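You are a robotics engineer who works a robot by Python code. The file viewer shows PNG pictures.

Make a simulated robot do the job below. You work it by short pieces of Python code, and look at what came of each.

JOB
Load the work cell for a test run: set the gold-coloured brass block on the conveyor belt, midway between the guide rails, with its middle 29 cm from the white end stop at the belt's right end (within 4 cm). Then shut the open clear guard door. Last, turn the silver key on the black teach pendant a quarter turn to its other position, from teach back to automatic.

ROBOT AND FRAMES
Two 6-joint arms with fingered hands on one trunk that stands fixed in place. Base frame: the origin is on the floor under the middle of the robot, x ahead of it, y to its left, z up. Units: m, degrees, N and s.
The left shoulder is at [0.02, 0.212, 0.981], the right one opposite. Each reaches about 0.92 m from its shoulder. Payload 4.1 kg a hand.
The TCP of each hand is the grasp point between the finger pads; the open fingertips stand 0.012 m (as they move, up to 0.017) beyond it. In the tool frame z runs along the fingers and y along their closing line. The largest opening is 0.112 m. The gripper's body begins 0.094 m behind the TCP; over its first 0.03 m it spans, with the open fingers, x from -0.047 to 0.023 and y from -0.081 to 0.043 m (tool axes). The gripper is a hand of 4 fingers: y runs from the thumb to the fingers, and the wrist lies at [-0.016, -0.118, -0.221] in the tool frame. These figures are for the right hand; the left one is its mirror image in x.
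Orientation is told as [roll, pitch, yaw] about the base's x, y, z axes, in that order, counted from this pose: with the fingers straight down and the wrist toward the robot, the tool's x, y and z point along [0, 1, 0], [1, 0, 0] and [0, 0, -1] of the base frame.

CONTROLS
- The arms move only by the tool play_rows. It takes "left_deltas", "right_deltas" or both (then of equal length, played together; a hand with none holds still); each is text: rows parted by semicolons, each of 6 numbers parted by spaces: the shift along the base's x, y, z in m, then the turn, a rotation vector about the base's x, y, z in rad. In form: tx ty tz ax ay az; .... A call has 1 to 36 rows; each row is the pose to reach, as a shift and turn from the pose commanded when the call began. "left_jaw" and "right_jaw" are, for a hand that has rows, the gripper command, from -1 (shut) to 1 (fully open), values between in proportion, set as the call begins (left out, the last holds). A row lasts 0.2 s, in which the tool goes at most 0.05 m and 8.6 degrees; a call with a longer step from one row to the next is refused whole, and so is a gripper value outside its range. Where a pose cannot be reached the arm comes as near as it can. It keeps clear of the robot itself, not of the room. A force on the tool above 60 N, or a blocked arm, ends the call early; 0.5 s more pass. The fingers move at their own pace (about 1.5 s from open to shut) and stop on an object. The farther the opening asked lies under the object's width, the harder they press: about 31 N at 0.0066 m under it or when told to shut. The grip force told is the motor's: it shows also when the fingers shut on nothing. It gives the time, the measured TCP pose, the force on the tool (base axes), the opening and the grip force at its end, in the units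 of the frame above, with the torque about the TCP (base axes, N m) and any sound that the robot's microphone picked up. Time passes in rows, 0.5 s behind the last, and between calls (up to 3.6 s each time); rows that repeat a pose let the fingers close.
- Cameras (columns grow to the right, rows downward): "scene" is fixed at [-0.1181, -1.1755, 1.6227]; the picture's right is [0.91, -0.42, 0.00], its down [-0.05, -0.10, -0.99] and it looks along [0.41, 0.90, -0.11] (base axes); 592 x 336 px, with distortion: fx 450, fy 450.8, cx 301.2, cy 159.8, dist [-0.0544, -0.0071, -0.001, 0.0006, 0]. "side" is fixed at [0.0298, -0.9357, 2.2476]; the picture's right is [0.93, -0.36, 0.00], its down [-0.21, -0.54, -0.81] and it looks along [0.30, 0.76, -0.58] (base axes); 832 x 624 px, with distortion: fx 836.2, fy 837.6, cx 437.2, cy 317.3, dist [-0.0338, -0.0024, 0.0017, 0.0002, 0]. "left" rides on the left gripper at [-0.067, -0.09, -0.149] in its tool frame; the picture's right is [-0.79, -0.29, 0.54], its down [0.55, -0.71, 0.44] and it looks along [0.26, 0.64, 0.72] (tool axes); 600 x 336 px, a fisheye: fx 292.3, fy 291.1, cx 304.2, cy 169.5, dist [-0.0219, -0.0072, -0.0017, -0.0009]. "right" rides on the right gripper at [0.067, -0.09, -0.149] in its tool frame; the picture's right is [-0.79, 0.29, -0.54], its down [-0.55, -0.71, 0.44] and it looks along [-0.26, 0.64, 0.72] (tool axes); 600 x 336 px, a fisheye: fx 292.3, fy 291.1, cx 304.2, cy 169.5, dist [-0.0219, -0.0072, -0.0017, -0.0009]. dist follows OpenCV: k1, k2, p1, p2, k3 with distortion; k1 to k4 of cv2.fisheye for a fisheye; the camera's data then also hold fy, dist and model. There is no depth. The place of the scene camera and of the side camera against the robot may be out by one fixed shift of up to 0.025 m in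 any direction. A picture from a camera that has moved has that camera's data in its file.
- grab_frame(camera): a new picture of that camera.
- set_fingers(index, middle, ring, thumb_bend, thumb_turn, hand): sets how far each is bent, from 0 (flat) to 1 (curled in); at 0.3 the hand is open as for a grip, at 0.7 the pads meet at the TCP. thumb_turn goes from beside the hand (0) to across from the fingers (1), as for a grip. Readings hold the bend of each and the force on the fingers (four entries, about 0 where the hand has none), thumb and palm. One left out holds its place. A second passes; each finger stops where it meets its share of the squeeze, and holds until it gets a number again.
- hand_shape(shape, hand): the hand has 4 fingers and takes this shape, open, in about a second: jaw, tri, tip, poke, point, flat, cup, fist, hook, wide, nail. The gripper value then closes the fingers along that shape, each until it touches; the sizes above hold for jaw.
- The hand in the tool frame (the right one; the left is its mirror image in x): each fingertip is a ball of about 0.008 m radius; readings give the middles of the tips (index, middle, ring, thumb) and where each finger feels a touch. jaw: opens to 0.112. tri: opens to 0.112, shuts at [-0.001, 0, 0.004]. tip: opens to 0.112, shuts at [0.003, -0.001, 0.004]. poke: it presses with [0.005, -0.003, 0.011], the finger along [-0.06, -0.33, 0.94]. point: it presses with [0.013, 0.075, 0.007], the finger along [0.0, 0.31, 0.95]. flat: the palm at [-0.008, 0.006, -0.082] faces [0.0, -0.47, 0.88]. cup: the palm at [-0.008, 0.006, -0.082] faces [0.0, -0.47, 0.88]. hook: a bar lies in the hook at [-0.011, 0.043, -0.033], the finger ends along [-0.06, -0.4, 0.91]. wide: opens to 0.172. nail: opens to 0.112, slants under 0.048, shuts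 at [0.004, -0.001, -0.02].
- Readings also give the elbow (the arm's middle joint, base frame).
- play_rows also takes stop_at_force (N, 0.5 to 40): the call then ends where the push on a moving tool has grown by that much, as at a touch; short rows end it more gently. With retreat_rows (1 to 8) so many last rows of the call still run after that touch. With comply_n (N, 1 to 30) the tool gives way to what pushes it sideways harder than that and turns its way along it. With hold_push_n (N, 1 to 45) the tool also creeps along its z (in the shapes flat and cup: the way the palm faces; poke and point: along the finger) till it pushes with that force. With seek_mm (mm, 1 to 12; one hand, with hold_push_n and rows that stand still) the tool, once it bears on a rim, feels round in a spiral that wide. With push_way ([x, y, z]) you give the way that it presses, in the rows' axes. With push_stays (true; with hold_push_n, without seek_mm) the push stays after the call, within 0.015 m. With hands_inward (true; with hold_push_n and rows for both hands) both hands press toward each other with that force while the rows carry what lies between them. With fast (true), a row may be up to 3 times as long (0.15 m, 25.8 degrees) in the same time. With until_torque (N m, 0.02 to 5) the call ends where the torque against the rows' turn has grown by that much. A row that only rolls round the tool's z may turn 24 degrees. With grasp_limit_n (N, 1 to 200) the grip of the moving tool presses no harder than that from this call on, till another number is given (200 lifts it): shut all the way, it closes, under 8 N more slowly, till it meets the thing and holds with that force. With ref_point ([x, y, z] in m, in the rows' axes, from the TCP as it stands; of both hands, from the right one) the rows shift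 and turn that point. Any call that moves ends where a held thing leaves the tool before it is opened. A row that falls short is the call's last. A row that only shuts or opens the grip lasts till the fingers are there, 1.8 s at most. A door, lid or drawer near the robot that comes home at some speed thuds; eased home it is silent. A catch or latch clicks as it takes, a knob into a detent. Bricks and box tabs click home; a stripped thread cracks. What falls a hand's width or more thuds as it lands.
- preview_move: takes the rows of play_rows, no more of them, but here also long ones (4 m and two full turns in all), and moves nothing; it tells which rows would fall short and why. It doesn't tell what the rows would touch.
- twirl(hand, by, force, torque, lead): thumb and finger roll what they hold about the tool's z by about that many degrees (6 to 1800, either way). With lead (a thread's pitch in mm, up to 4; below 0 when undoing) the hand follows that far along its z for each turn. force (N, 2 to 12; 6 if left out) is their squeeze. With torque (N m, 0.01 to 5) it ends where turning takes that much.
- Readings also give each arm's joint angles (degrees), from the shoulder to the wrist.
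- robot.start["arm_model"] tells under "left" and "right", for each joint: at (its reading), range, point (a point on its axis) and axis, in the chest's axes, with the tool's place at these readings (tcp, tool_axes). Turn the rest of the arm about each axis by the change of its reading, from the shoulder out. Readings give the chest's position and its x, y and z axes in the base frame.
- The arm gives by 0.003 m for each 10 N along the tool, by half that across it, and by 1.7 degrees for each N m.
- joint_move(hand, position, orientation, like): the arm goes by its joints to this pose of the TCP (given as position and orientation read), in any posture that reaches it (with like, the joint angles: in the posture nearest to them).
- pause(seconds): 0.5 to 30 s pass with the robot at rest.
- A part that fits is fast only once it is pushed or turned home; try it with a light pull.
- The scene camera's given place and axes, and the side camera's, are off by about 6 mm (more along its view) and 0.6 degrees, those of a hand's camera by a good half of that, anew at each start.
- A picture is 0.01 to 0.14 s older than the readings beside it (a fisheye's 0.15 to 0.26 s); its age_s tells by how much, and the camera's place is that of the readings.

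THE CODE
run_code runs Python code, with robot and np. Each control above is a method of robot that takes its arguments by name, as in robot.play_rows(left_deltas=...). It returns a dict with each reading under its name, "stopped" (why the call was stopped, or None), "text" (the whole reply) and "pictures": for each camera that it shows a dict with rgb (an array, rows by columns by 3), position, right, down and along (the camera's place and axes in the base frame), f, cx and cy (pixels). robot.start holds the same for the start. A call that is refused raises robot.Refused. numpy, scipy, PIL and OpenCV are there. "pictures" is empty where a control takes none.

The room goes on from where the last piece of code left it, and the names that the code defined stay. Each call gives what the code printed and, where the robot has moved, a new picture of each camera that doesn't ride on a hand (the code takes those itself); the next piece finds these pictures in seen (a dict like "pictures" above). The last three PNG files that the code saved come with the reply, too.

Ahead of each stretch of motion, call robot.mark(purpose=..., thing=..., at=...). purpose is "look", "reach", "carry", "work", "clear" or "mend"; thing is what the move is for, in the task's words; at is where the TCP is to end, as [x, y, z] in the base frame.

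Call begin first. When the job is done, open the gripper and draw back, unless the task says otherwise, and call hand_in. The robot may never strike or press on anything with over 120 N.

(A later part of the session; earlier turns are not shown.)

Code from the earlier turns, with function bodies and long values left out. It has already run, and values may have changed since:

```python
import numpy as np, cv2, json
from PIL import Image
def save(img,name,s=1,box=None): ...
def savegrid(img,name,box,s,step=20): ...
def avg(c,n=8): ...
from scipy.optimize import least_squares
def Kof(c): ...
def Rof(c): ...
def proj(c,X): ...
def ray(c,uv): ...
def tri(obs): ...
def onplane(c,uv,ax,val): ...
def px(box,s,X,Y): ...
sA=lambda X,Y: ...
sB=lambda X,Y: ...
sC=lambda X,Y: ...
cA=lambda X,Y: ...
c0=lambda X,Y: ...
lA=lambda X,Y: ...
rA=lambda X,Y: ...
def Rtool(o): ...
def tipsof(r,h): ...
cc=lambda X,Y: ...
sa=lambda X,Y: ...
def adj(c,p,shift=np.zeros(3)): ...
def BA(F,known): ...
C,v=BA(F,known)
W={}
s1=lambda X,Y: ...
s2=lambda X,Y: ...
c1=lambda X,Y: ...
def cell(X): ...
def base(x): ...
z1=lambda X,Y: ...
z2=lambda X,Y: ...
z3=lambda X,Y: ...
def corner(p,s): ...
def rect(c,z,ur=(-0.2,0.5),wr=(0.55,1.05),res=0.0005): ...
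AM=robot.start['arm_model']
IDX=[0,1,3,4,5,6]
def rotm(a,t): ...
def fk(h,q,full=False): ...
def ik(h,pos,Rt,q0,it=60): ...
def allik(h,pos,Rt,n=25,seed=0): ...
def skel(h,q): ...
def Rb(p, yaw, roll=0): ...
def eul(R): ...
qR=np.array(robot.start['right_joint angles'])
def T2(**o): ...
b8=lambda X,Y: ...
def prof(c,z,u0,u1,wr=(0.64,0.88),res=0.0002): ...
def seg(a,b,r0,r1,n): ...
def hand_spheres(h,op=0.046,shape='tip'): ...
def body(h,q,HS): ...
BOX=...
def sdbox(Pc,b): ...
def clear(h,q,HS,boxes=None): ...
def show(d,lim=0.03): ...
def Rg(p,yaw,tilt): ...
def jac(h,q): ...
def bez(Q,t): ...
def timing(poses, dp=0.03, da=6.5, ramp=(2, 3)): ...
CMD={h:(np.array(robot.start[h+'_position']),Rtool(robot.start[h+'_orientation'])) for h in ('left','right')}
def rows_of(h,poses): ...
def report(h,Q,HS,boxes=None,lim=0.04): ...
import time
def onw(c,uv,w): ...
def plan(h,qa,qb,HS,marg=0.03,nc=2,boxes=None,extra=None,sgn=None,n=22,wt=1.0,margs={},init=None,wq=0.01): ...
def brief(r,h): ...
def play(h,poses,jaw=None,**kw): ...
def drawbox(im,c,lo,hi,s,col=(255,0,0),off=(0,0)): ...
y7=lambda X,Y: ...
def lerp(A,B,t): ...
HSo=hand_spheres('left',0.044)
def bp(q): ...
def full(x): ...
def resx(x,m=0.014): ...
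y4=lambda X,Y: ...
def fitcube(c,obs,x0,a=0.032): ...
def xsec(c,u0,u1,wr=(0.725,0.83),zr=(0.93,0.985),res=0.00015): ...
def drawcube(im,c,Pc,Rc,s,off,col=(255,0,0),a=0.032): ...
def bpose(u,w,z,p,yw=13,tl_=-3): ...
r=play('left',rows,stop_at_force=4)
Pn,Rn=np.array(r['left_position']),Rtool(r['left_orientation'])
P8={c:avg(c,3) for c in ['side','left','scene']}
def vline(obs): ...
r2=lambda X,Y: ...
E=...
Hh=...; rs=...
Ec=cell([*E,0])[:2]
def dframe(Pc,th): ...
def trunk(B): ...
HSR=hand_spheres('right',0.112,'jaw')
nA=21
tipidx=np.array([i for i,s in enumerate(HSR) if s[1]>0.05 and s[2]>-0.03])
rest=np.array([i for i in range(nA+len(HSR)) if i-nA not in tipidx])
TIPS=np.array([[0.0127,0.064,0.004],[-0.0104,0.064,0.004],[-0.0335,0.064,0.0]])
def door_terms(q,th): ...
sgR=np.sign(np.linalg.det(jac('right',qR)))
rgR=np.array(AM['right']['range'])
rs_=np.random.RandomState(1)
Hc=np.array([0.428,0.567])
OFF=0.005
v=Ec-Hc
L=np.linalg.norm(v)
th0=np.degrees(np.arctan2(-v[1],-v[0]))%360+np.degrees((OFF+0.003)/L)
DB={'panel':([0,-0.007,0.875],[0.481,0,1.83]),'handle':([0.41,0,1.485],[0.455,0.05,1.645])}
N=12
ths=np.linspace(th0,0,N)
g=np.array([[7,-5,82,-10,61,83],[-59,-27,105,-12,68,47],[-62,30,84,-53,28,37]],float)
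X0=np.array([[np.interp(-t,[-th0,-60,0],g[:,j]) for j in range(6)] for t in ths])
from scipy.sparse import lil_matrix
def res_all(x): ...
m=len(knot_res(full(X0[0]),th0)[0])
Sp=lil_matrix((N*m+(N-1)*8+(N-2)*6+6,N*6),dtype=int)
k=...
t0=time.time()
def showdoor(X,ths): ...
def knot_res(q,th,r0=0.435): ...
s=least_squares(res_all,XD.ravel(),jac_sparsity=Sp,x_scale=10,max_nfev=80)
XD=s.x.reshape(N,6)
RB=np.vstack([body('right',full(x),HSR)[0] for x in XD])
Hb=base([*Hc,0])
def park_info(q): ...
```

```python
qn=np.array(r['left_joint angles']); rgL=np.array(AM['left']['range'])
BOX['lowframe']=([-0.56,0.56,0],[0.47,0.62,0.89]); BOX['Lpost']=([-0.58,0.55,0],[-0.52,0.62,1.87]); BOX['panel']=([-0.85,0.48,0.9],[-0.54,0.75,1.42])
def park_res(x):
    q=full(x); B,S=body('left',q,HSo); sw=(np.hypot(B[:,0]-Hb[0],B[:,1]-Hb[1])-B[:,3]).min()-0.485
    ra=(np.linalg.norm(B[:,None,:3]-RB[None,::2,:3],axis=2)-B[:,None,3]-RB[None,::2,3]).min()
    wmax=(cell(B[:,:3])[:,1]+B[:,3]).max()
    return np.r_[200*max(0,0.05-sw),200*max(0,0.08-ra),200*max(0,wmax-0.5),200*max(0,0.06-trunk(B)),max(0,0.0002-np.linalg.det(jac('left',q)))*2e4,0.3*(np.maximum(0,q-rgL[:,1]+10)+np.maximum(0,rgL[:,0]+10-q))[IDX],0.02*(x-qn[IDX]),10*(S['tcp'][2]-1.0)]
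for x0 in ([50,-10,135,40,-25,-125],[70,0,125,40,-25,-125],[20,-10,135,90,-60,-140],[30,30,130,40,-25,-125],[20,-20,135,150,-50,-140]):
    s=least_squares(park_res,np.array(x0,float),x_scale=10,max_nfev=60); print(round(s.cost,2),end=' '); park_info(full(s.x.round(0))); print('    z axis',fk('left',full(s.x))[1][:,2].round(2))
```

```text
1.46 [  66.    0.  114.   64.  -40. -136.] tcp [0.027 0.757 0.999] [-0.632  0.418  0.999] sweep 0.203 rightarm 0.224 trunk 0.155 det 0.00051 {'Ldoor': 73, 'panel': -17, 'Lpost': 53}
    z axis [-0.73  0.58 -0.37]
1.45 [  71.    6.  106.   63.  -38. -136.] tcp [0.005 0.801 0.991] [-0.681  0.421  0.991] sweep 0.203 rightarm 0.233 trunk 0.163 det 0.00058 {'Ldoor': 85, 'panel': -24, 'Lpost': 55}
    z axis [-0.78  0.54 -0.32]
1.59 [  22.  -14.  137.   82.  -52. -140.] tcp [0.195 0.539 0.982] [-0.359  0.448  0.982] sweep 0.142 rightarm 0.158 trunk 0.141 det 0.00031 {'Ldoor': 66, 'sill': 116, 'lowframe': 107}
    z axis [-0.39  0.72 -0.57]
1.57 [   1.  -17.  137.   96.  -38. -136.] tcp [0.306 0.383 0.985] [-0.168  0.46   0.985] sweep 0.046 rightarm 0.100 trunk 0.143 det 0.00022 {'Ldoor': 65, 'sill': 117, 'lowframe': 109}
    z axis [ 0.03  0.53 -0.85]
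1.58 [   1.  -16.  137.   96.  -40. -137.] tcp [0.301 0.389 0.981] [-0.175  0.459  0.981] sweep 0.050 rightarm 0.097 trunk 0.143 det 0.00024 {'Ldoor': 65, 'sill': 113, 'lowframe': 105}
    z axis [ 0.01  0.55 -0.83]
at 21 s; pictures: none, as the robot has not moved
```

```python
qpark=full(np.array([6,-16,136,90,-41,-137.])); park_info(qpark)
BOX['block']=([0.082,0.755,0.94],[0.118,0.791,0.977])
BXL={k:BOX[k] for k in ('Ldoor','post1','rail1','knob','sensor','block','sill','belt','rod')}
A=(Pn,Rn); Rup=Rg(28,14,-3); Pup=Pn+base([0.0,-0.006,0.033]); qup,e=ik('left',Pup,Rup,qn); report('left',[qup],HSo,BXL)
Cq=plan('left',qup,qpark,HSo,marg=0.022,nc=2,boxes=BXL,sgn=1,init=[[-8,20,0,95,60,-22,-145],[-15,-8,0,128,75,-35,-140]],wq=0.015)
Qd=np.vstack([qn+(qup-qn)*np.linspace(0,1,40)[:-1,None],bez(Cq,np.linspace(0,1,400))])
from scipy.ndimage import gaussian_filter1d
Qs=gaussian_filter1d(Qd,6,axis=0,mode='nearest'); Qs[0]=Qd[0]; Qs[-1]=Qd[-1]
poses=[fk('left',q) for q in Qs]; off=Pn-poses[0][0]
ii=timing(poses,dp=0.03,ramp=(4,2)); report('left',Qs[ii],HSo,BXL)
rowsL=[poses[i] for i in ii]
CMD['left']=(Pn,Rn); print(off,robot.preview_move(left_deltas=rows_of('left',rowsL))['text'])
```

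```text
[   6.  -16.  136.   90.  -41. -137.] tcp [0.295 0.434 0.989] [-0.216  0.478  0.989] sweep 0.082 rightarm 0.110 trunk 0.143 det 0.00025 {'Ldoor': 48, 'sill': 106, 'lowframe': 99}
[  -4.   32.   88.   52.  -18. -137.] [0.101 0.767 1.006] det 0.00036 {'Ldoor': 26, 'post1': 15, 'rail1': 30, 'knob': 32, 'block': 17}
[  -2.   34.   85.   54.  -14. -137.] [0.101 0.773 0.979] det 0.00026 {'Ldoor': 19, 'post1': 16, 'rail1': 9, 'knob': 11, 'block': 1, 'belt': 22, 'rod': 26}
[  -3.   33.   86.   53.  -16. -137.] [0.101 0.77  0.991] det 0.00030 {'Ldoor': 22, 'post1': 16, 'rail1': 17, 'knob': 20, 'block': 5, 'belt': 33, 'rod': 32}
[  -4.   32.   87.   52.  -18. -137.] [0.099 0.77  1.008] det 0.00036 {'Ldoor': 25, 'post1': 17, 'rail1': 33, 'knob': 33, 'block': 17}
[  -4.   32.   85.   51.  -19. -139.] [0.093 0.783 1.028] det 0.00038 {'Ldoor': 23, 'post1': 22, 'sensor': 36, 'block': 35}
[  -5.   30.   85.   51.  -21. -142.] [0.089 0.786 1.054] det 0.00042 {'Ldoor': 23, 'post1': 26, 'sensor': 32}
[  -7.   27.   90.   53.  -22. -143.] [0.092 0.758 1.061] det 0.00043 {'Ldoor': 31, 'post1': 23, 'sensor': 35}
[  -8.   24.   94.   56.  -22. -144.] [0.093 0.728 1.057] det 0.00043 {'post1': 31}
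[ -10.   21.   99.   59.  -23. -144.] [0.089 0.699 1.049] det 0.00043 {'knob': 34}
[ -11.   19.  104.   62.  -24. -144.] [0.083 0.672 1.041] det 0.00042 {'knob': 24}
[ -11.   16.  108.   65.  -24. -144.] [0.072 0.645 1.032] det 0.00040 {'knob': 27}
[ -12.   13.  112.   67.  -25. -143.] [0.059 0.62  1.023] det 0.00039 {}
[ -12.   10.  116.   70.  -26. -143.] [0.043 0.597 1.014] det 0.00037 {}
[ -12.    7.  120.   73.  -27. -142.] [0.024 0.575 1.005] det 0.00035 {'Ldoor': 29}
[ -11.    5.  124.   75.  -28. -142.] [0.003 0.555 0.997] det 0.00033 {'Ldoor': 17}
[ -11.    2.  127.   78.  -29. -141.] [-0.02   0.538  0.99 ] det 0.00031 {'Ldoor': 28}
[  -9.   -1.  130.   80.  -30. -140.] [-0.046  0.523  0.985] det 0.00030 {'Ldoor': 29}
[  -8.   -4.  132.   82.  -32. -140.] [-0.071  0.511  0.981] det 0.00028 {'Ldoor': 27}
[  -5.   -7.  134.   85.  -33. -139.] [-0.101  0.501  0.978] det 0.00027 {'Ldoor': 34}
[  -3.   -9.  135.   86.  -35. -139.] [-0.128  0.493  0.978] det 0.00026 {'Ldoor': 39}
[  -0.  -12.  136.   88.  -37. -138.] [-0.158  0.487  0.98 ] det 0.00025 {}
[   3.  -14.  136.   89.  -39. -137.] [-0.186  0.482  0.983] det 0.00025 {}
[   5.  -15.  136.   90.  -40. -137.] [-0.206  0.479  0.987] det 0.00025 {}
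[   6.  -16.  136.   90.  -41. -137.] [-0.216  0.478  0.989] det 0.00025 {}
[-0.0004 -0.0002  0.0003] every row is in reach
left fingertips at the last pose, as now bent (base frame): [[0.316, 0.432, 0.98], [0.277, 0.406, 1.037], [0.272, 0.414, 1.054], [0.272, 0.434, 0.985]]
at 21 s; pictures: scene, side
```

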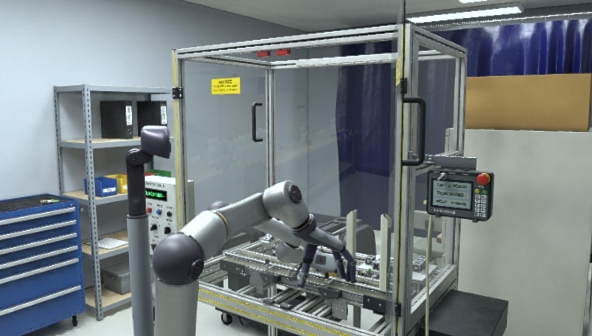

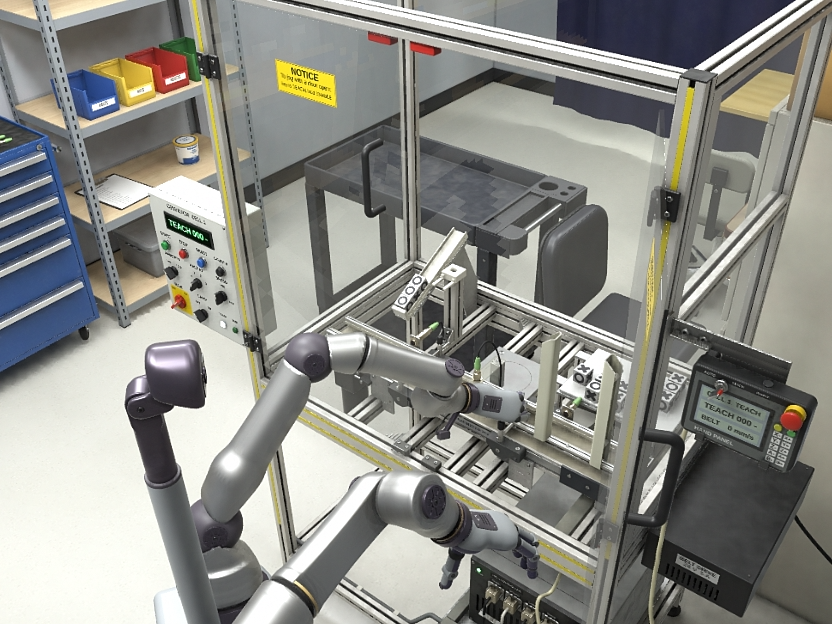

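```python
qpark=full(np.array([3,-18,137,93,-41,-137.])); park_info(qpark)
HSo=hand_spheres('left',0.048)
Rup=Rg(28,14,-3); Pup=Pn+base([-0.001,-0.008,0.035]); qup,e=ik('left',Pup,Rup,qn)
def ex(t,q):
    c=cell(fk('left',q)[0]); return [300*max(0,c[1]-(cell(Pup)[1]-0.12*t))]
Cq=plan('left',qup,qpark,HSo,marg=0.024,nc=3,boxes=BXL,sgn=1,init=[[-6,24,0,92,58,-22,-145],[-16,6,0,115,65,-28,-142],[-16,-12,0,134,78,-35,-140]],wq=0.015,extra=ex,n=30,margs={'Ldoor':0.035,'post1':0.016})
Qd=np.vstack([qn+(qup-qn)*np.linspace(0,1,40)[:-1,None],bez(Cq,np.linspace(0,1,400))])
Qs=gaussian_filter1d(Qd,6,axis=0,mode='nearest'); Qs[0]=Qd[0]; Qs[-1]=Qd[-1]
poses=[fk('left',q) for q in Qs]
ii=timing(poses,dp=0.032,ramp=(4,2)); report('left',Qs[ii],HSo,BXL)
rowsL=[poses[i] for i in ii]
print(robot.preview_move(left_deltas=rows_of('left',rowsL))['text'])
```

```text
[   3.  -18.  137.   93.  -41. -137.] tcp [0.294 0.413 0.992] [-0.199  0.466  0.992] sweep 0.070 rightarm 0.109 trunk 0.143 det 0.00023 {'Ldoor': 60, 'sill': 117, 'lowframe': 110}
[  -2.   34.   85.   54.  -14. -137.] [0.101 0.772 0.979] det 0.00026 {'Ldoor': 19, 'post1': 15, 'rail1': 8, 'knob': 11, 'block': 3, 'belt': 21, 'rod': 27}
[  -3.   33.   86.   53.  -16. -137.] [0.1   0.769 0.991] det 0.00030 {'Ldoor': 21, 'post1': 15, 'rail1': 17, 'knob': 20, 'block': 7, 'belt': 33, 'rod': 32}
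[  -4.   31.   88.   53.  -18. -138.] [0.099 0.764 1.008] det 0.00036 {'Ldoor': 26, 'post1': 15, 'rail1': 31, 'knob': 33, 'block': 19}
[  -6.   29.   91.   57.  -22. -138.] [0.096 0.746 1.023] det 0.00043 {'Ldoor': 37, 'post1': 18, 'knob': 39, 'block': 33}
[  -8.   25.   95.   62.  -23. -138.] [0.089 0.718 1.033] det 0.00046 {'post1': 34, 'knob': 33}
[  -9.   21.   99.   66.  -24. -137.] [0.082 0.689 1.037] det 0.00045 {'knob': 24}
[ -10.   17.  104.   69.  -24. -137.] [0.073 0.66  1.038] det 0.00043 {'knob': 27}
[ -11.   13.  108.   72.  -24. -136.] [0.063 0.631 1.037] det 0.00040 {}
[ -12.    9.  113.   75.  -25. -135.] [0.052 0.603 1.035] det 0.00037 {}
[ -12.    6.  117.   77.  -25. -135.] [0.037 0.576 1.032] det 0.00034 {}
[ -12.    2.  121.   80.  -26. -134.] [0.02  0.553 1.027] det 0.00032 {'Ldoor': 35}
[ -12.   -1.  125.   82.  -27. -134.] [-0.001  0.532  1.021] det 0.00030 {'Ldoor': 38}
[ -11.   -5.  128.   84.  -29. -134.] [-0.026  0.515  1.015] det 0.00028 {'Ldoor': 39}
[ -10.   -8.  131.   86.  -31. -134.] [-0.053  0.503  1.01 ] det 0.00027 {'Ldoor': 35}
[  -8.  -10.  133.   88.  -33. -134.] [-0.082  0.494  1.004] det 0.00026 {}
[  -6.  -12.  134.   90.  -35. -135.] [-0.111  0.487  1.   ] det 0.00025 {}
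[  -3.  -14.  136.   91.  -37. -135.] [-0.141  0.48   0.997] det 0.00024 {}
[  -0.  -16.  136.   92.  -39. -136.] [-0.169  0.474  0.994] det 0.00024 {}
[   2.  -17.  137.   93.  -40. -137.] [-0.189  0.469  0.993] det 0.00023 {}
[   3.  -18.  137.   93.  -41. -137.] [-0.199  0.466  0.992] det 0.00023 {}
every row is in reach
left fingertips at the last pose, as now bent (base frame): [[0.314, 0.411, 0.984], [0.273, 0.388, 1.041], [0.268, 0.397, 1.057], [0.271, 0.413, 0.988]]
at 21 s; pictures: scene, side
```

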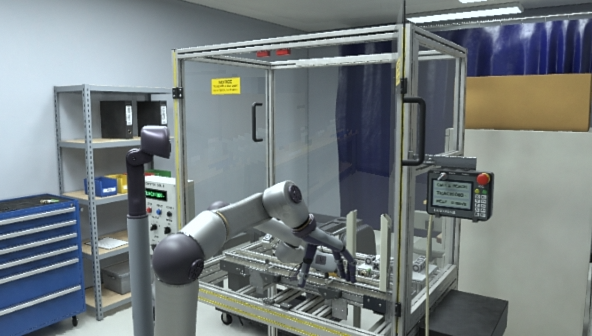

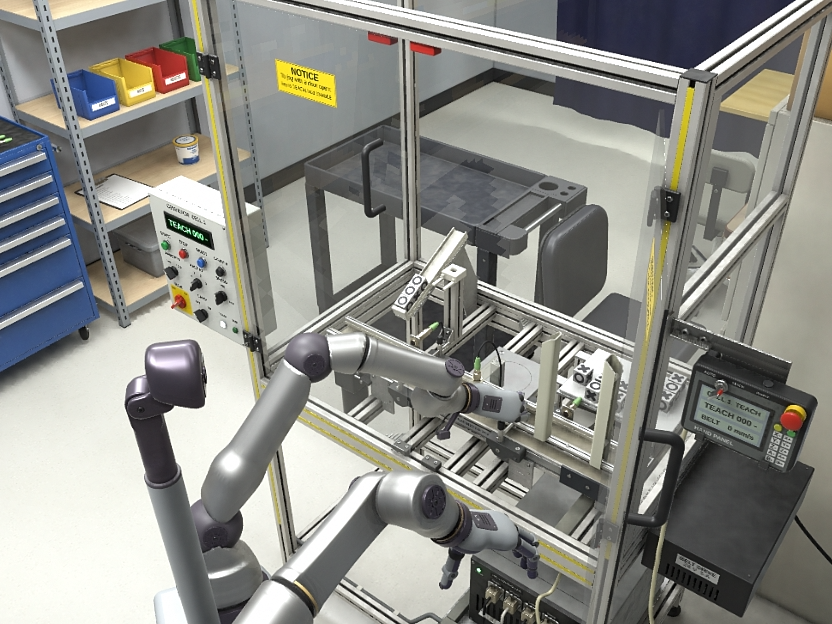

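```python
robot.mark(purpose='clear',thing='brass block',at=rowsL[-1][0].round(3).tolist())
r=play('left',[CMD['left']],jaw=-0.15)
P9={c:avg(c,3) for c in ['left']}
save(np.hstack([P8['left']['rgb'][175:270,280:375],P9['left']['rgb'][175:270,280:375]]),'b.png',8)
```

```text
t 22.2 stopped None
left cell [0.1005 0.7731 0.9733] pos [0.7123, 0.317, 0.9733] ori [57.2, -3.3, -45.5] F [-0.2, 1.2, -0.1] T [0.03, 0.0, 0.01] open 0.0471 grip 0.0
q [-1.3, 34.4, 0.0, 85.0, 54.1, -12.8, -137.0] ff [0.0, 0.1, 0.0, 0.1, 0.0, 0.0] tips [[-0.0096, 0.0303, 0.0057], [0.0111, -0.0169, -0.0353], [0.027, -0.0216, -0.0463], [-0.0001, -0.0327, 0.0042]]
left_mean force [-0.17, -0.15, -0.66]
right_mean force [0.0, -0.16, -0.04]
left joints allow a turn about the tool's z of [0.0, 0.0]
at 22 s; pictures: scene, side, b.png
```

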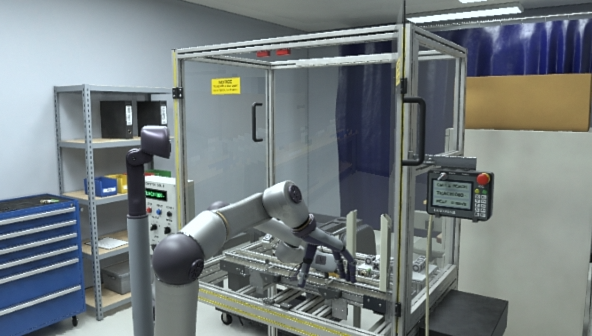

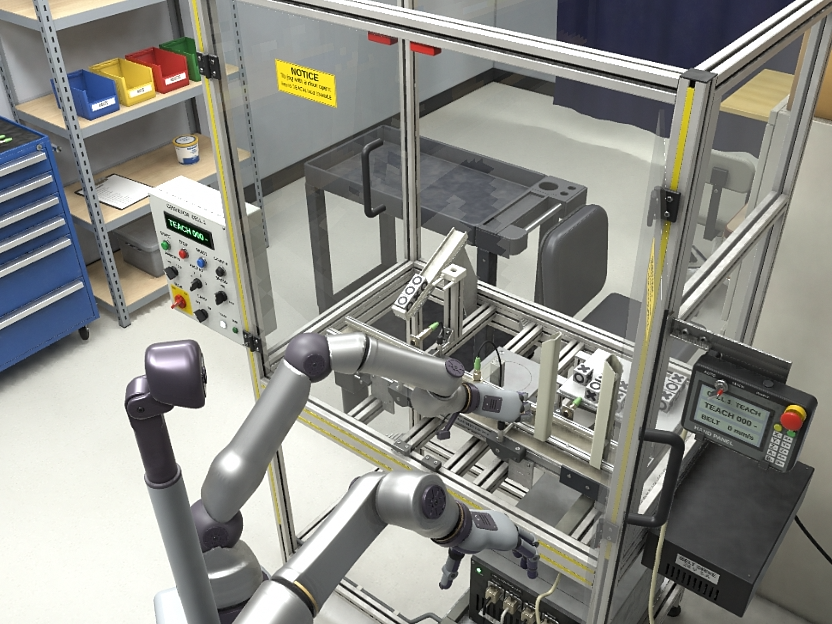

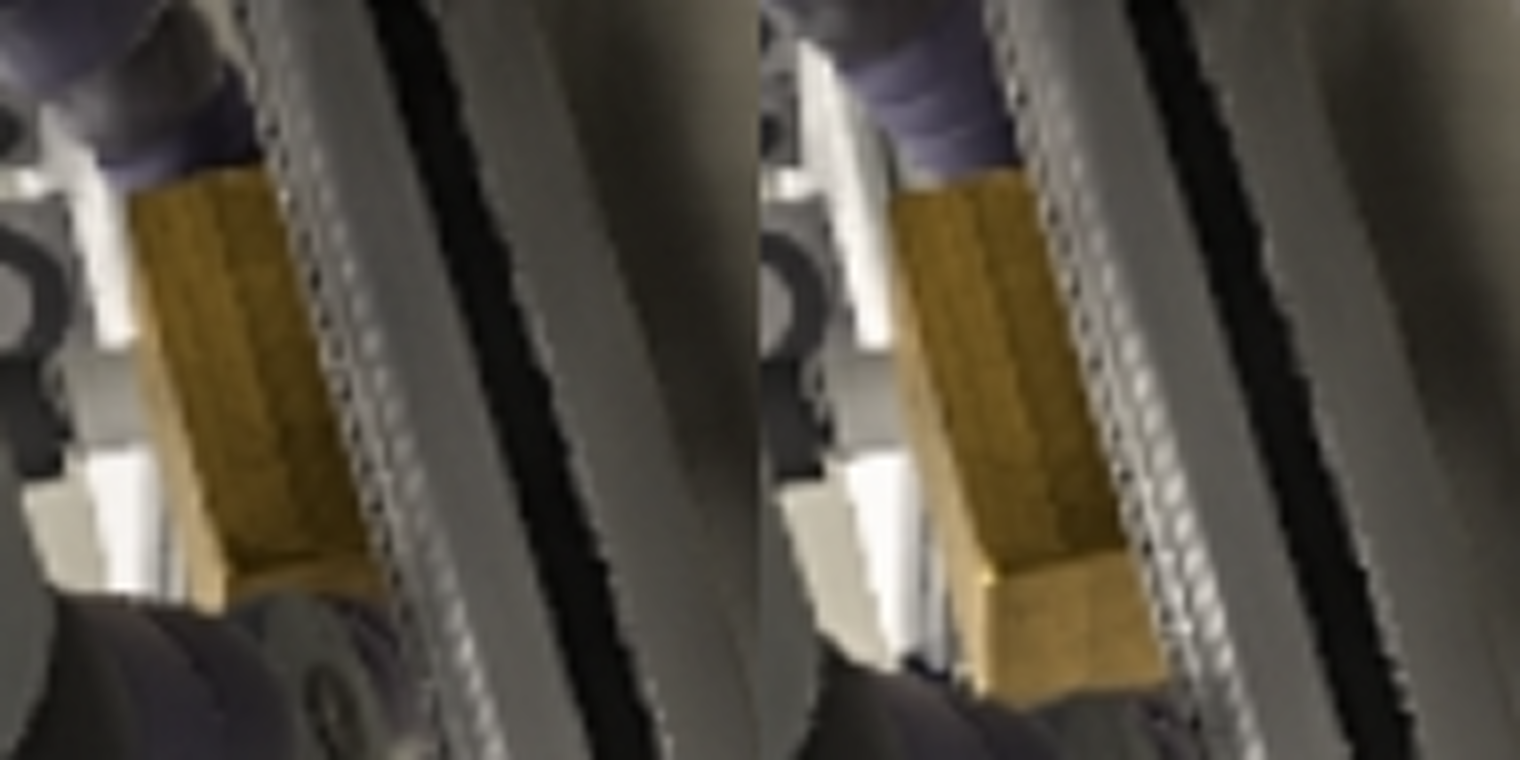

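```python
r=play('left',rowsL)
P10={c:avg(c,5) for c in ['side','scene']}
savegrid(P10['side']['rgb'],'a.png',(480,375,560,445),14,10)
savegrid(P10['side']['rgb'],'b.png',(440,300,680,520),5)
```

```text
t 26.7 stopped None
left cell [-0.1994  0.4654  0.9905] pos [0.2933, 0.4127, 0.9905] ori [36.4, -3.2, 3.1] F [0.1, 0.1, -0.1] T [-0.03, 0.0, -0.02] open 0.0471 grip 0.1
q [3.1, -18.2, 0.0, 137.2, 93.0, -40.8, -137.2] ff [0.0, 0.1, 0.0, 0.1, 0.1, 0.1] tips [[-0.0096, 0.0303, 0.0057], [0.0111, -0.0169, -0.0353], [0.0271, -0.0222, -0.0452], [-0.0001, -0.0327, 0.0042]]
left joints allow a turn about the tool's z of [0.0, -330.0]
at 27 s; pictures: scene, side, a.png, b.png
```

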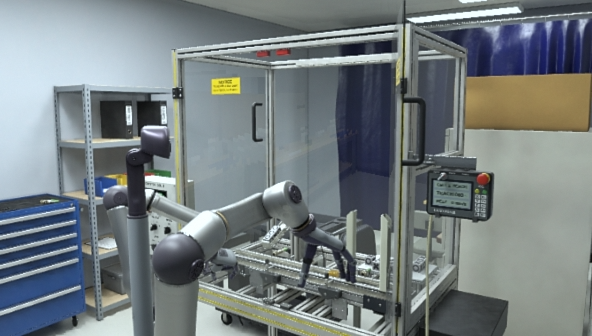

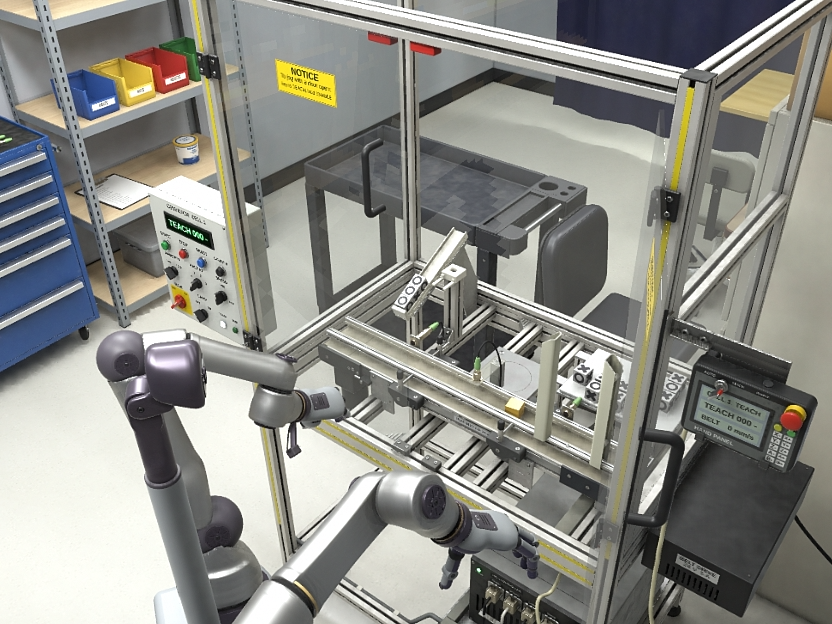

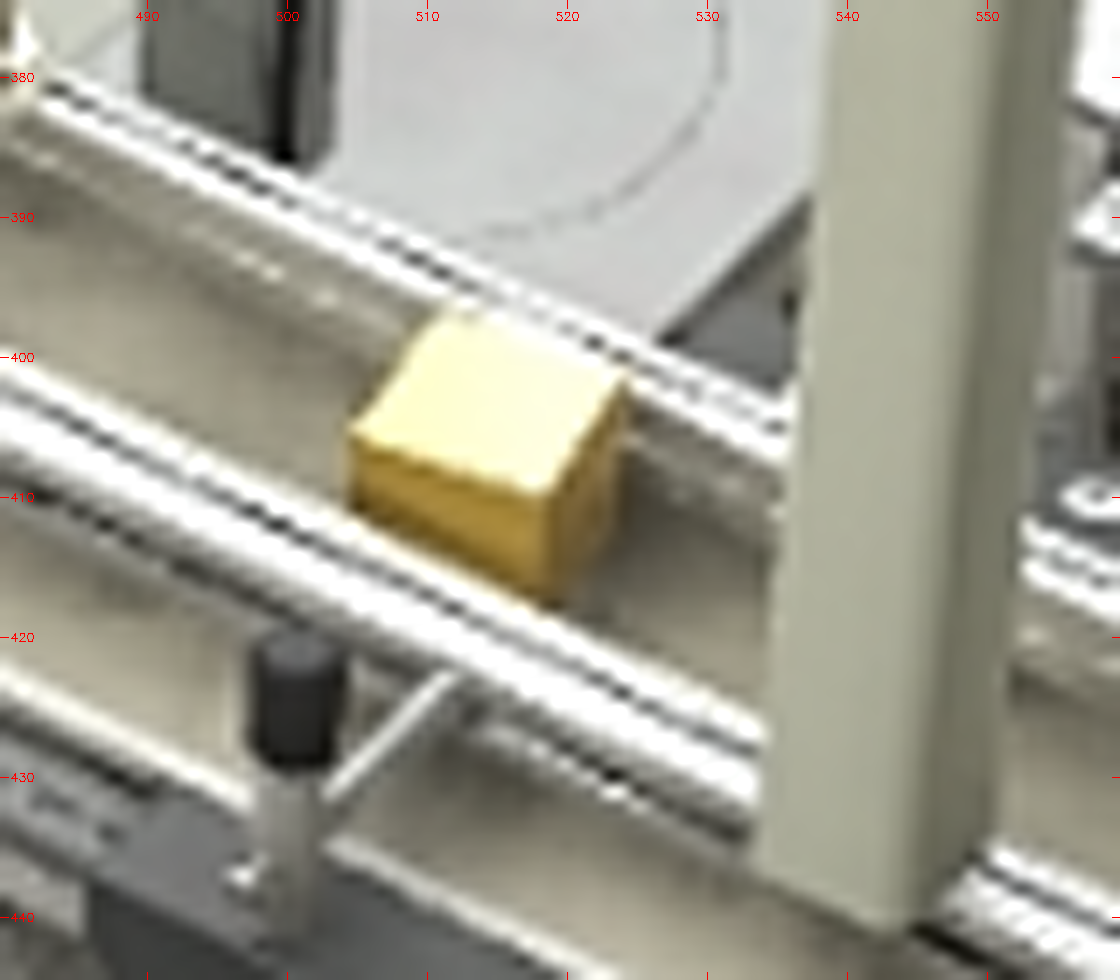

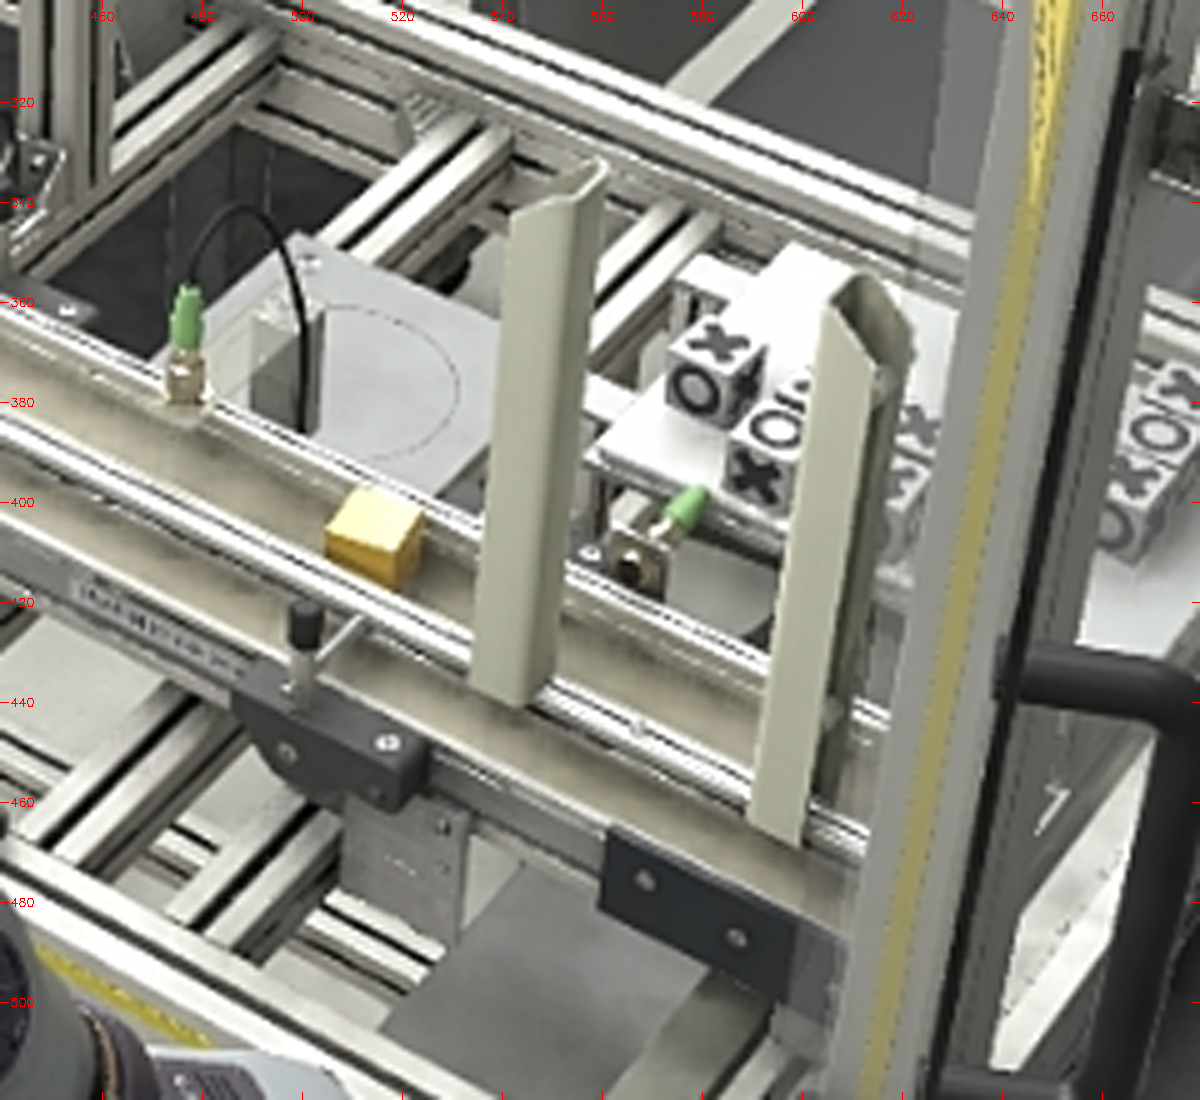

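```python
k14=lambda X,Y:px((480,375),14,X,Y)
cs=[cell(onplane(C['side'],k14(*p),2,0.976)) for p in ((348,436),(550,497),(632,380),(438,312))]; bc=np.mean(cs,0); print(np.array(cs),bc)
st=[cell(onplane(C['right'],px((150,0),14,*p),2,0.966)) for p in ((828,108),(838,220))]; print('stop face',st,'distance',np.mean(st,0)[0]-bc[0])
def door_clear(q,th,HS=None):
    B,S=body('right',q,HSR if HS is None else HS); D=dframe(cell(B[:,:3]),th)
    return (np.minimum(sdbox(D,DB['panel']),sdbox(D,DB['handle']))-B[:,3]).min(),trunk(B)
t=np.radians(th0); dD=base([-np.cos(t),-np.sin(t),0]); nD=base([np.sin(t),-np.cos(t),0])
q0=full(XD[0]); p0_,R0_=fk('right',q0)
qpc,e=ik('right',p0_+0.012*nD+0.002*dD,R0_,q0); print(qpc,e,door_clear(qpc,th0))
qbe,e=ik('right',p0_+0.016*nD+0.075*dD,R0_,q0); print(qbe,e,door_clear(qbe,th0))
c1_=door_clear(qpc,th0)[0]
def ex(t,q):
    d,tr=door_clear(q,th0); return [300*max(0,min(0.03,c1_+(1-t)*0.12)-d),100*max(0,0.06-tr)]
Cq=plan('right',qR,qpc,HSR,marg=0.05,nc=3,boxes={'Rpost':BOX['Rpost']},sgn=1,init=[[-25,-15,0,100,-25,70,42],[0,-25,0,85,5,85,45],qbe+(qbe-qpc)],wq=0.015,extra=ex,n=30)
Qd=bez(Cq,np.linspace(0,1,400)); poses=[fk('right',q) for q in Qd]; ii=timing(poses,dp=0.032,da=7,ramp=(2,3))
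for q in Qd[ii]:
    p,R=fk('right',q); print(q[IDX].round(0),p.round(3),eul(R).round(0),np.round(door_clear(q,th0),3),dframe(cell(TIPS@R.T+p),th0)[2].round(3),'det %.5f'%np.linalg.det(jac('right',q)))
rowsR=[poses[i] for i in ii]
CMD['right']=(np.array(r['right_position']),Rtool(r['right_orientation']))
print(robot.preview_move(right_deltas=rows_of('right',rowsR))['text'])
```

```text
[[0.0846 0.7566 0.976 ]
 [0.1184 0.7639 0.976 ]
 [0.1137 0.7956 0.976 ]
 [0.0796 0.7906 0.976 ]] [0.0991 0.7767 0.976 ]
stop face [array([0.3824, 0.7867, 0.966 ]), array([0.3865, 0.7533, 0.966 ])] distance 0.2854006820665569
[18.7765  6.7281  0.     44.5049 19.3818 87.9899 44.6278] 2.5059604168838312e-06 (np.float64(0.011493076841875833), np.float64(0.14989107781513156))
[ 33.2956  13.7367   0.      25.2086  29.2845 103.3582  40.2756] 3.5620448732874164e-07 (np.float64(0.034652819122807765), np.float64(0.1563837391630859))
[-35.  -6. 105. -39.  65.  42.] [ 0.397 -0.217  1.181] [ 1.  1. -1.] [0.08  0.148] [ 0.288 -0.099  1.179] det 0.00074
[-32.  -4. 101. -36.  66.  41.] [ 0.402 -0.229  1.178] [ 3.  4. -4.] [0.067 0.146] [ 0.3   -0.089  1.172] det 0.00077
[-27.  -3.  95. -31.  70.  39.] [ 0.404 -0.248  1.18 ] [ 6.  8. -8.] [0.051 0.145] [ 0.32  -0.077  1.167] det 0.00080
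[-22.  -2.  88. -25.  75.  35.] [ 0.398 -0.272  1.197] [ 10.  11. -11.] [0.041 0.145] [ 0.346 -0.07   1.178] det 0.00078
[-19.  -3.  82. -21.  79.  32.] [ 0.387 -0.291  1.218] [ 14.  12. -11.] [0.038 0.146] [ 0.368 -0.069  1.197] det 0.00073
[-17.  -4.  77. -18.  82.  29.] [ 0.376 -0.309  1.24 ] [ 17.  11. -12.] [0.038 0.147] [ 0.389 -0.069  1.218] det 0.00066
[-14.  -6.  72. -15.  85.  26.] [ 0.363 -0.328  1.261] [ 19.  10. -13.] [0.038 0.148] [ 0.413 -0.068  1.24 ] det 0.00058
[-11.  -7.  68. -14.  87.  25.] [ 0.352 -0.348  1.28 ] [ 21.   8. -14.] [0.038 0.148] [ 0.438 -0.067  1.259] det 0.00050
[ -7.  -8.  63. -12.  89.  23.] [ 0.34  -0.371  1.298] [ 23.   6. -17.] [0.036 0.148] [ 0.466 -0.063  1.278] det 0.00042
[ -3.  -8.  59. -10.  90.  23.] [ 0.331 -0.397  1.313] [ 26.   4. -21.] [0.038 0.148] [ 0.496 -0.058  1.294] det 0.00036
[ 3. -7. 54. -8. 90. 23.] [ 0.327 -0.424  1.325] [ 28.   4. -26.] [0.035 0.147] [ 0.527 -0.047  1.305] det 0.00031
[ 9. -6. 50. -5. 90. 25.] [ 0.331 -0.448  1.33 ] [ 31.   4. -32.] [0.03  0.147] [ 0.55  -0.034  1.308] det 0.00028
[14. -3. 47. -1. 90. 28.] [ 0.343 -0.465  1.329] [ 35.   6. -37.] [0.033 0.148] [ 0.562 -0.017  1.303] det 0.00029
[18. -1. 45.  3. 89. 32.] [ 0.363 -0.473  1.323] [ 40.   9. -40.] [0.032 0.149] [0.558 0.    1.292] det 0.00031
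[20.  2. 44.  8. 89. 36.] [ 0.388 -0.468  1.316] [ 45.  14. -41.] [0.026 0.15 ] [0.539 0.015 1.278] det 0.00035
[20.  4. 44. 13. 88. 40.] [ 0.411 -0.452  1.31 ] [ 50.  18. -39.] [0.021 0.15 ] [0.509 0.022 1.266] det 0.00039
[20.  6. 44. 16. 88. 42.] [ 0.427 -0.434  1.308] [ 54.  21. -37.] [0.014 0.15 ] [0.48  0.024 1.259] det 0.00043
[19.  6. 44. 18. 88. 44.] [ 0.435 -0.422  1.307] [ 57.  23. -35.] [0.013 0.15 ] [0.463 0.022 1.257] det 0.00045
[19.  7. 45. 19. 88. 45.] [ 0.439 -0.415  1.307] [ 58.  24. -34.] [0.011 0.15 ] [0.454 0.021 1.256] det 0.00046
every row is in reach
right fingertips at the last pose, as now bent (base frame): [[0.494, -0.441, 1.29], [0.482, -0.448, 1.272], [0.467, -0.457, 1.256], [0.39, -0.382, 1.333]]
at 27 s; pictures: scene, side
```

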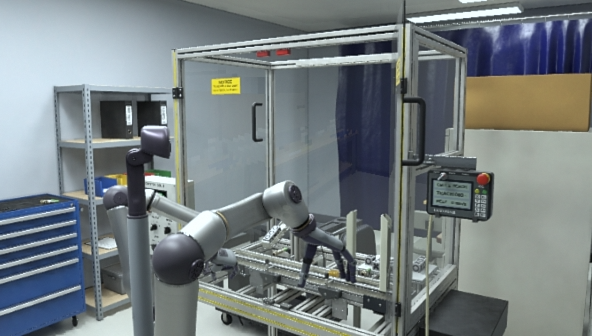

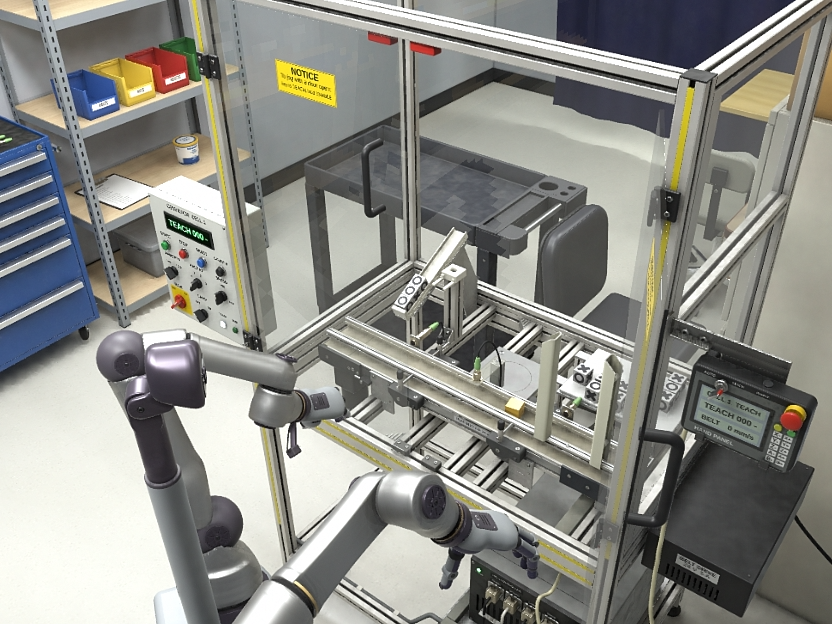

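```python
robot.mark(purpose='reach',thing='clear guard door',at=rowsR[-1][0].round(3).tolist())
r=play('right',rowsR)
P11={c:avg(c,3) for c in ['side','scene','right']}
cr=P11['right']; im=cv2.resize(cr['rgb'],None,fx=2,fy=2,interpolation=cv2.INTER_CUBIC).copy()
uv=(proj(cr,[[E[0],E[1],z] for z in np.arange(0.9,1.6,0.02)])+0.5)*2
for a in uv: cv2.circle(im,tuple(a.astype(int)),2,(255,0,0),-1)
Image.fromarray(im).save('a.png')
savegrid(P11['scene']['rgb'],'b.png',(320,140,500,290),6,20)
```

```text
t 30.8 stopped None
right cell [0.584  0.1584 1.3074] pos [0.4395, -0.4159, 1.3074] ori [57.9, 23.7, -33.6] F [0.6, 0.3, 0.3] T [0.0, 0.01, -0.04] open 0.1114 grip 0.0
q [18.8, 6.9, 0.0, 44.1, 19.5, 88.3, 44.7] ff [0.0, 0.0, 0.0, 0.0, 0.0, 0.0] tips [[0.0127, 0.0642, 0.0038], [-0.0104, 0.0634, 0.0039], [-0.0335, 0.0641, 0.0], [0.0004, -0.0635, 0.0018]]
right joints allow a turn about the tool's z of [20.0, -110.0]
at 31 s; pictures: scene, side, a.png, b.png
```

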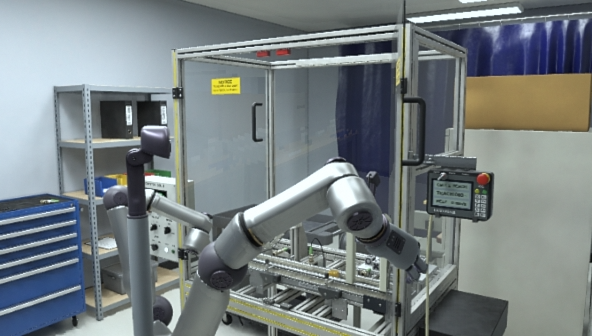

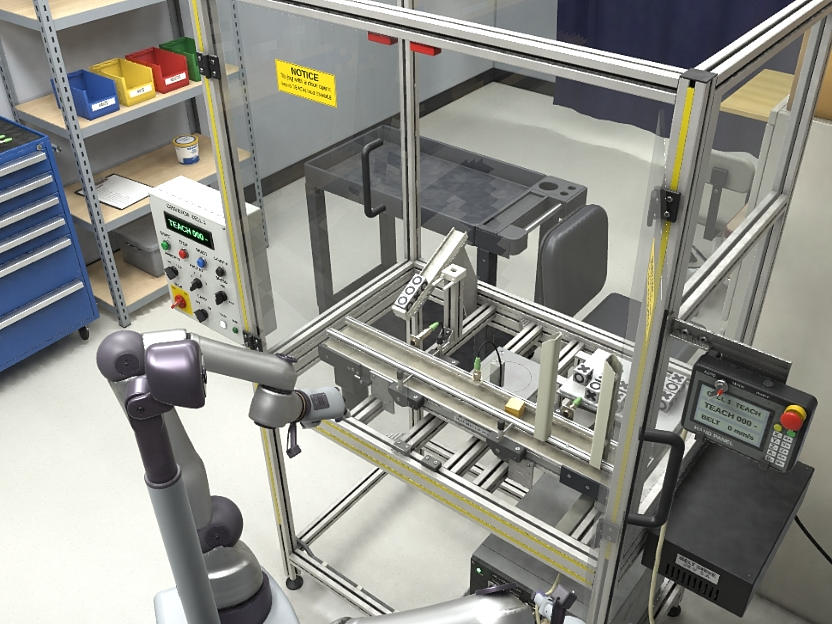

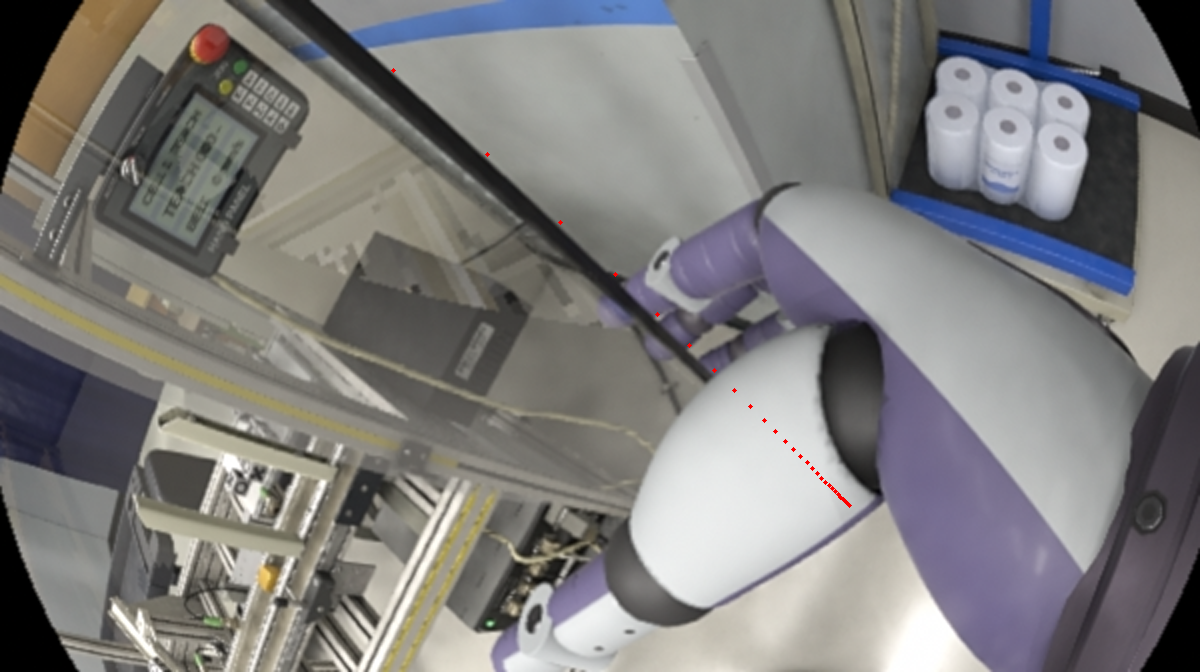

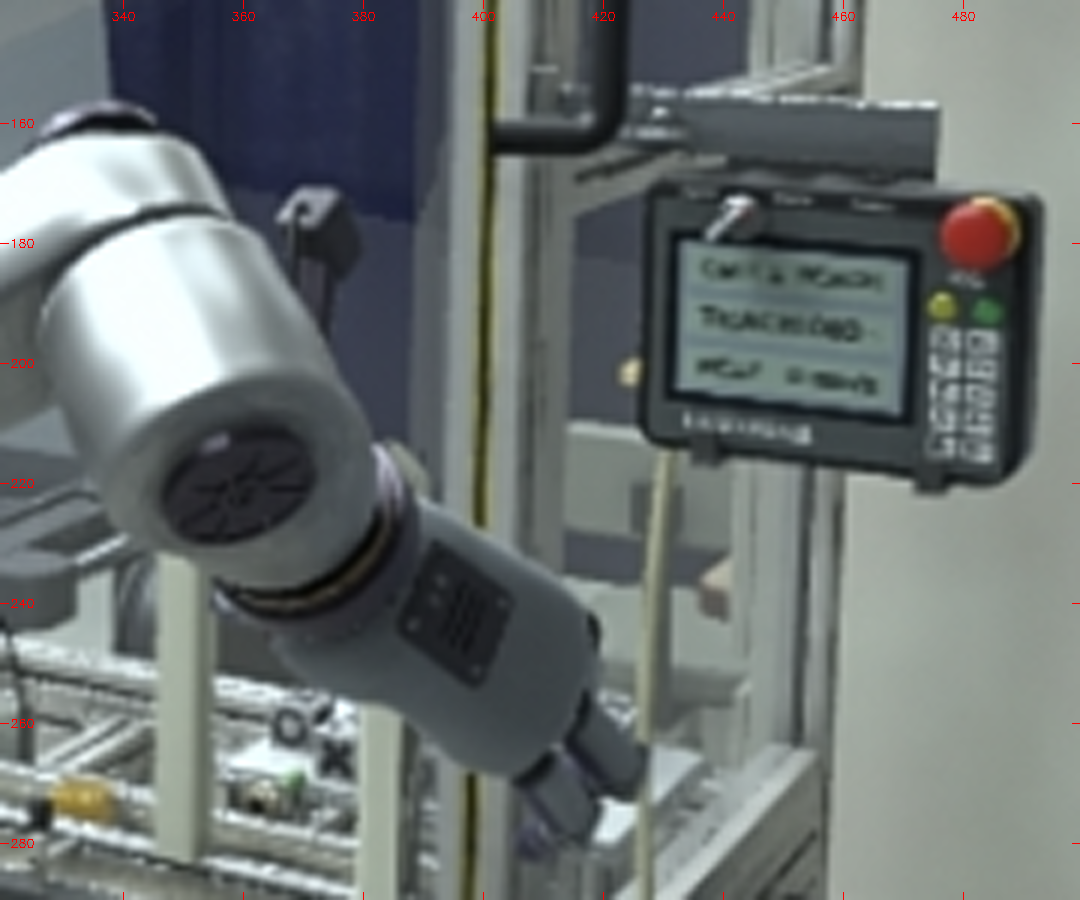

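```python
E2,rs=vline([(C['right'],r2(660,637)),(C['right'],r2(925,601)),(C['side'],sB(233,60)),(C['scene'],c1(968,740)),(cr,r2(400,102)),(cr,r2(600,276)),(cr,r2(700,367))])
print(E,E2,rs, dframe(np.array([cell([*E2,1.3])]),th0))
P11['right']=avg('right',10); cr=P11['right']
savegrid(cr['rgb'],'a.png',(35,10,165,145),8,10)
S10=avg('side',12); Sc10=avg('scene',12)
savegrid(S10['rgb'],'b.png',(695,362,755,412),20,10)
savegrid(Sc10['rgb'],'c.png',(425,162,465,192),28,10)
```

```text
[ 0.4349 -0.4619] [ 0.435  -0.4602] [ 0.0001  0.0014  0.0007  0.0016 -0.001  -0.0006 -0.0005] [[ 0.4756 -0.0038  1.3   ]]
at 31 s; pictures: a.png, b.png, c.png
```

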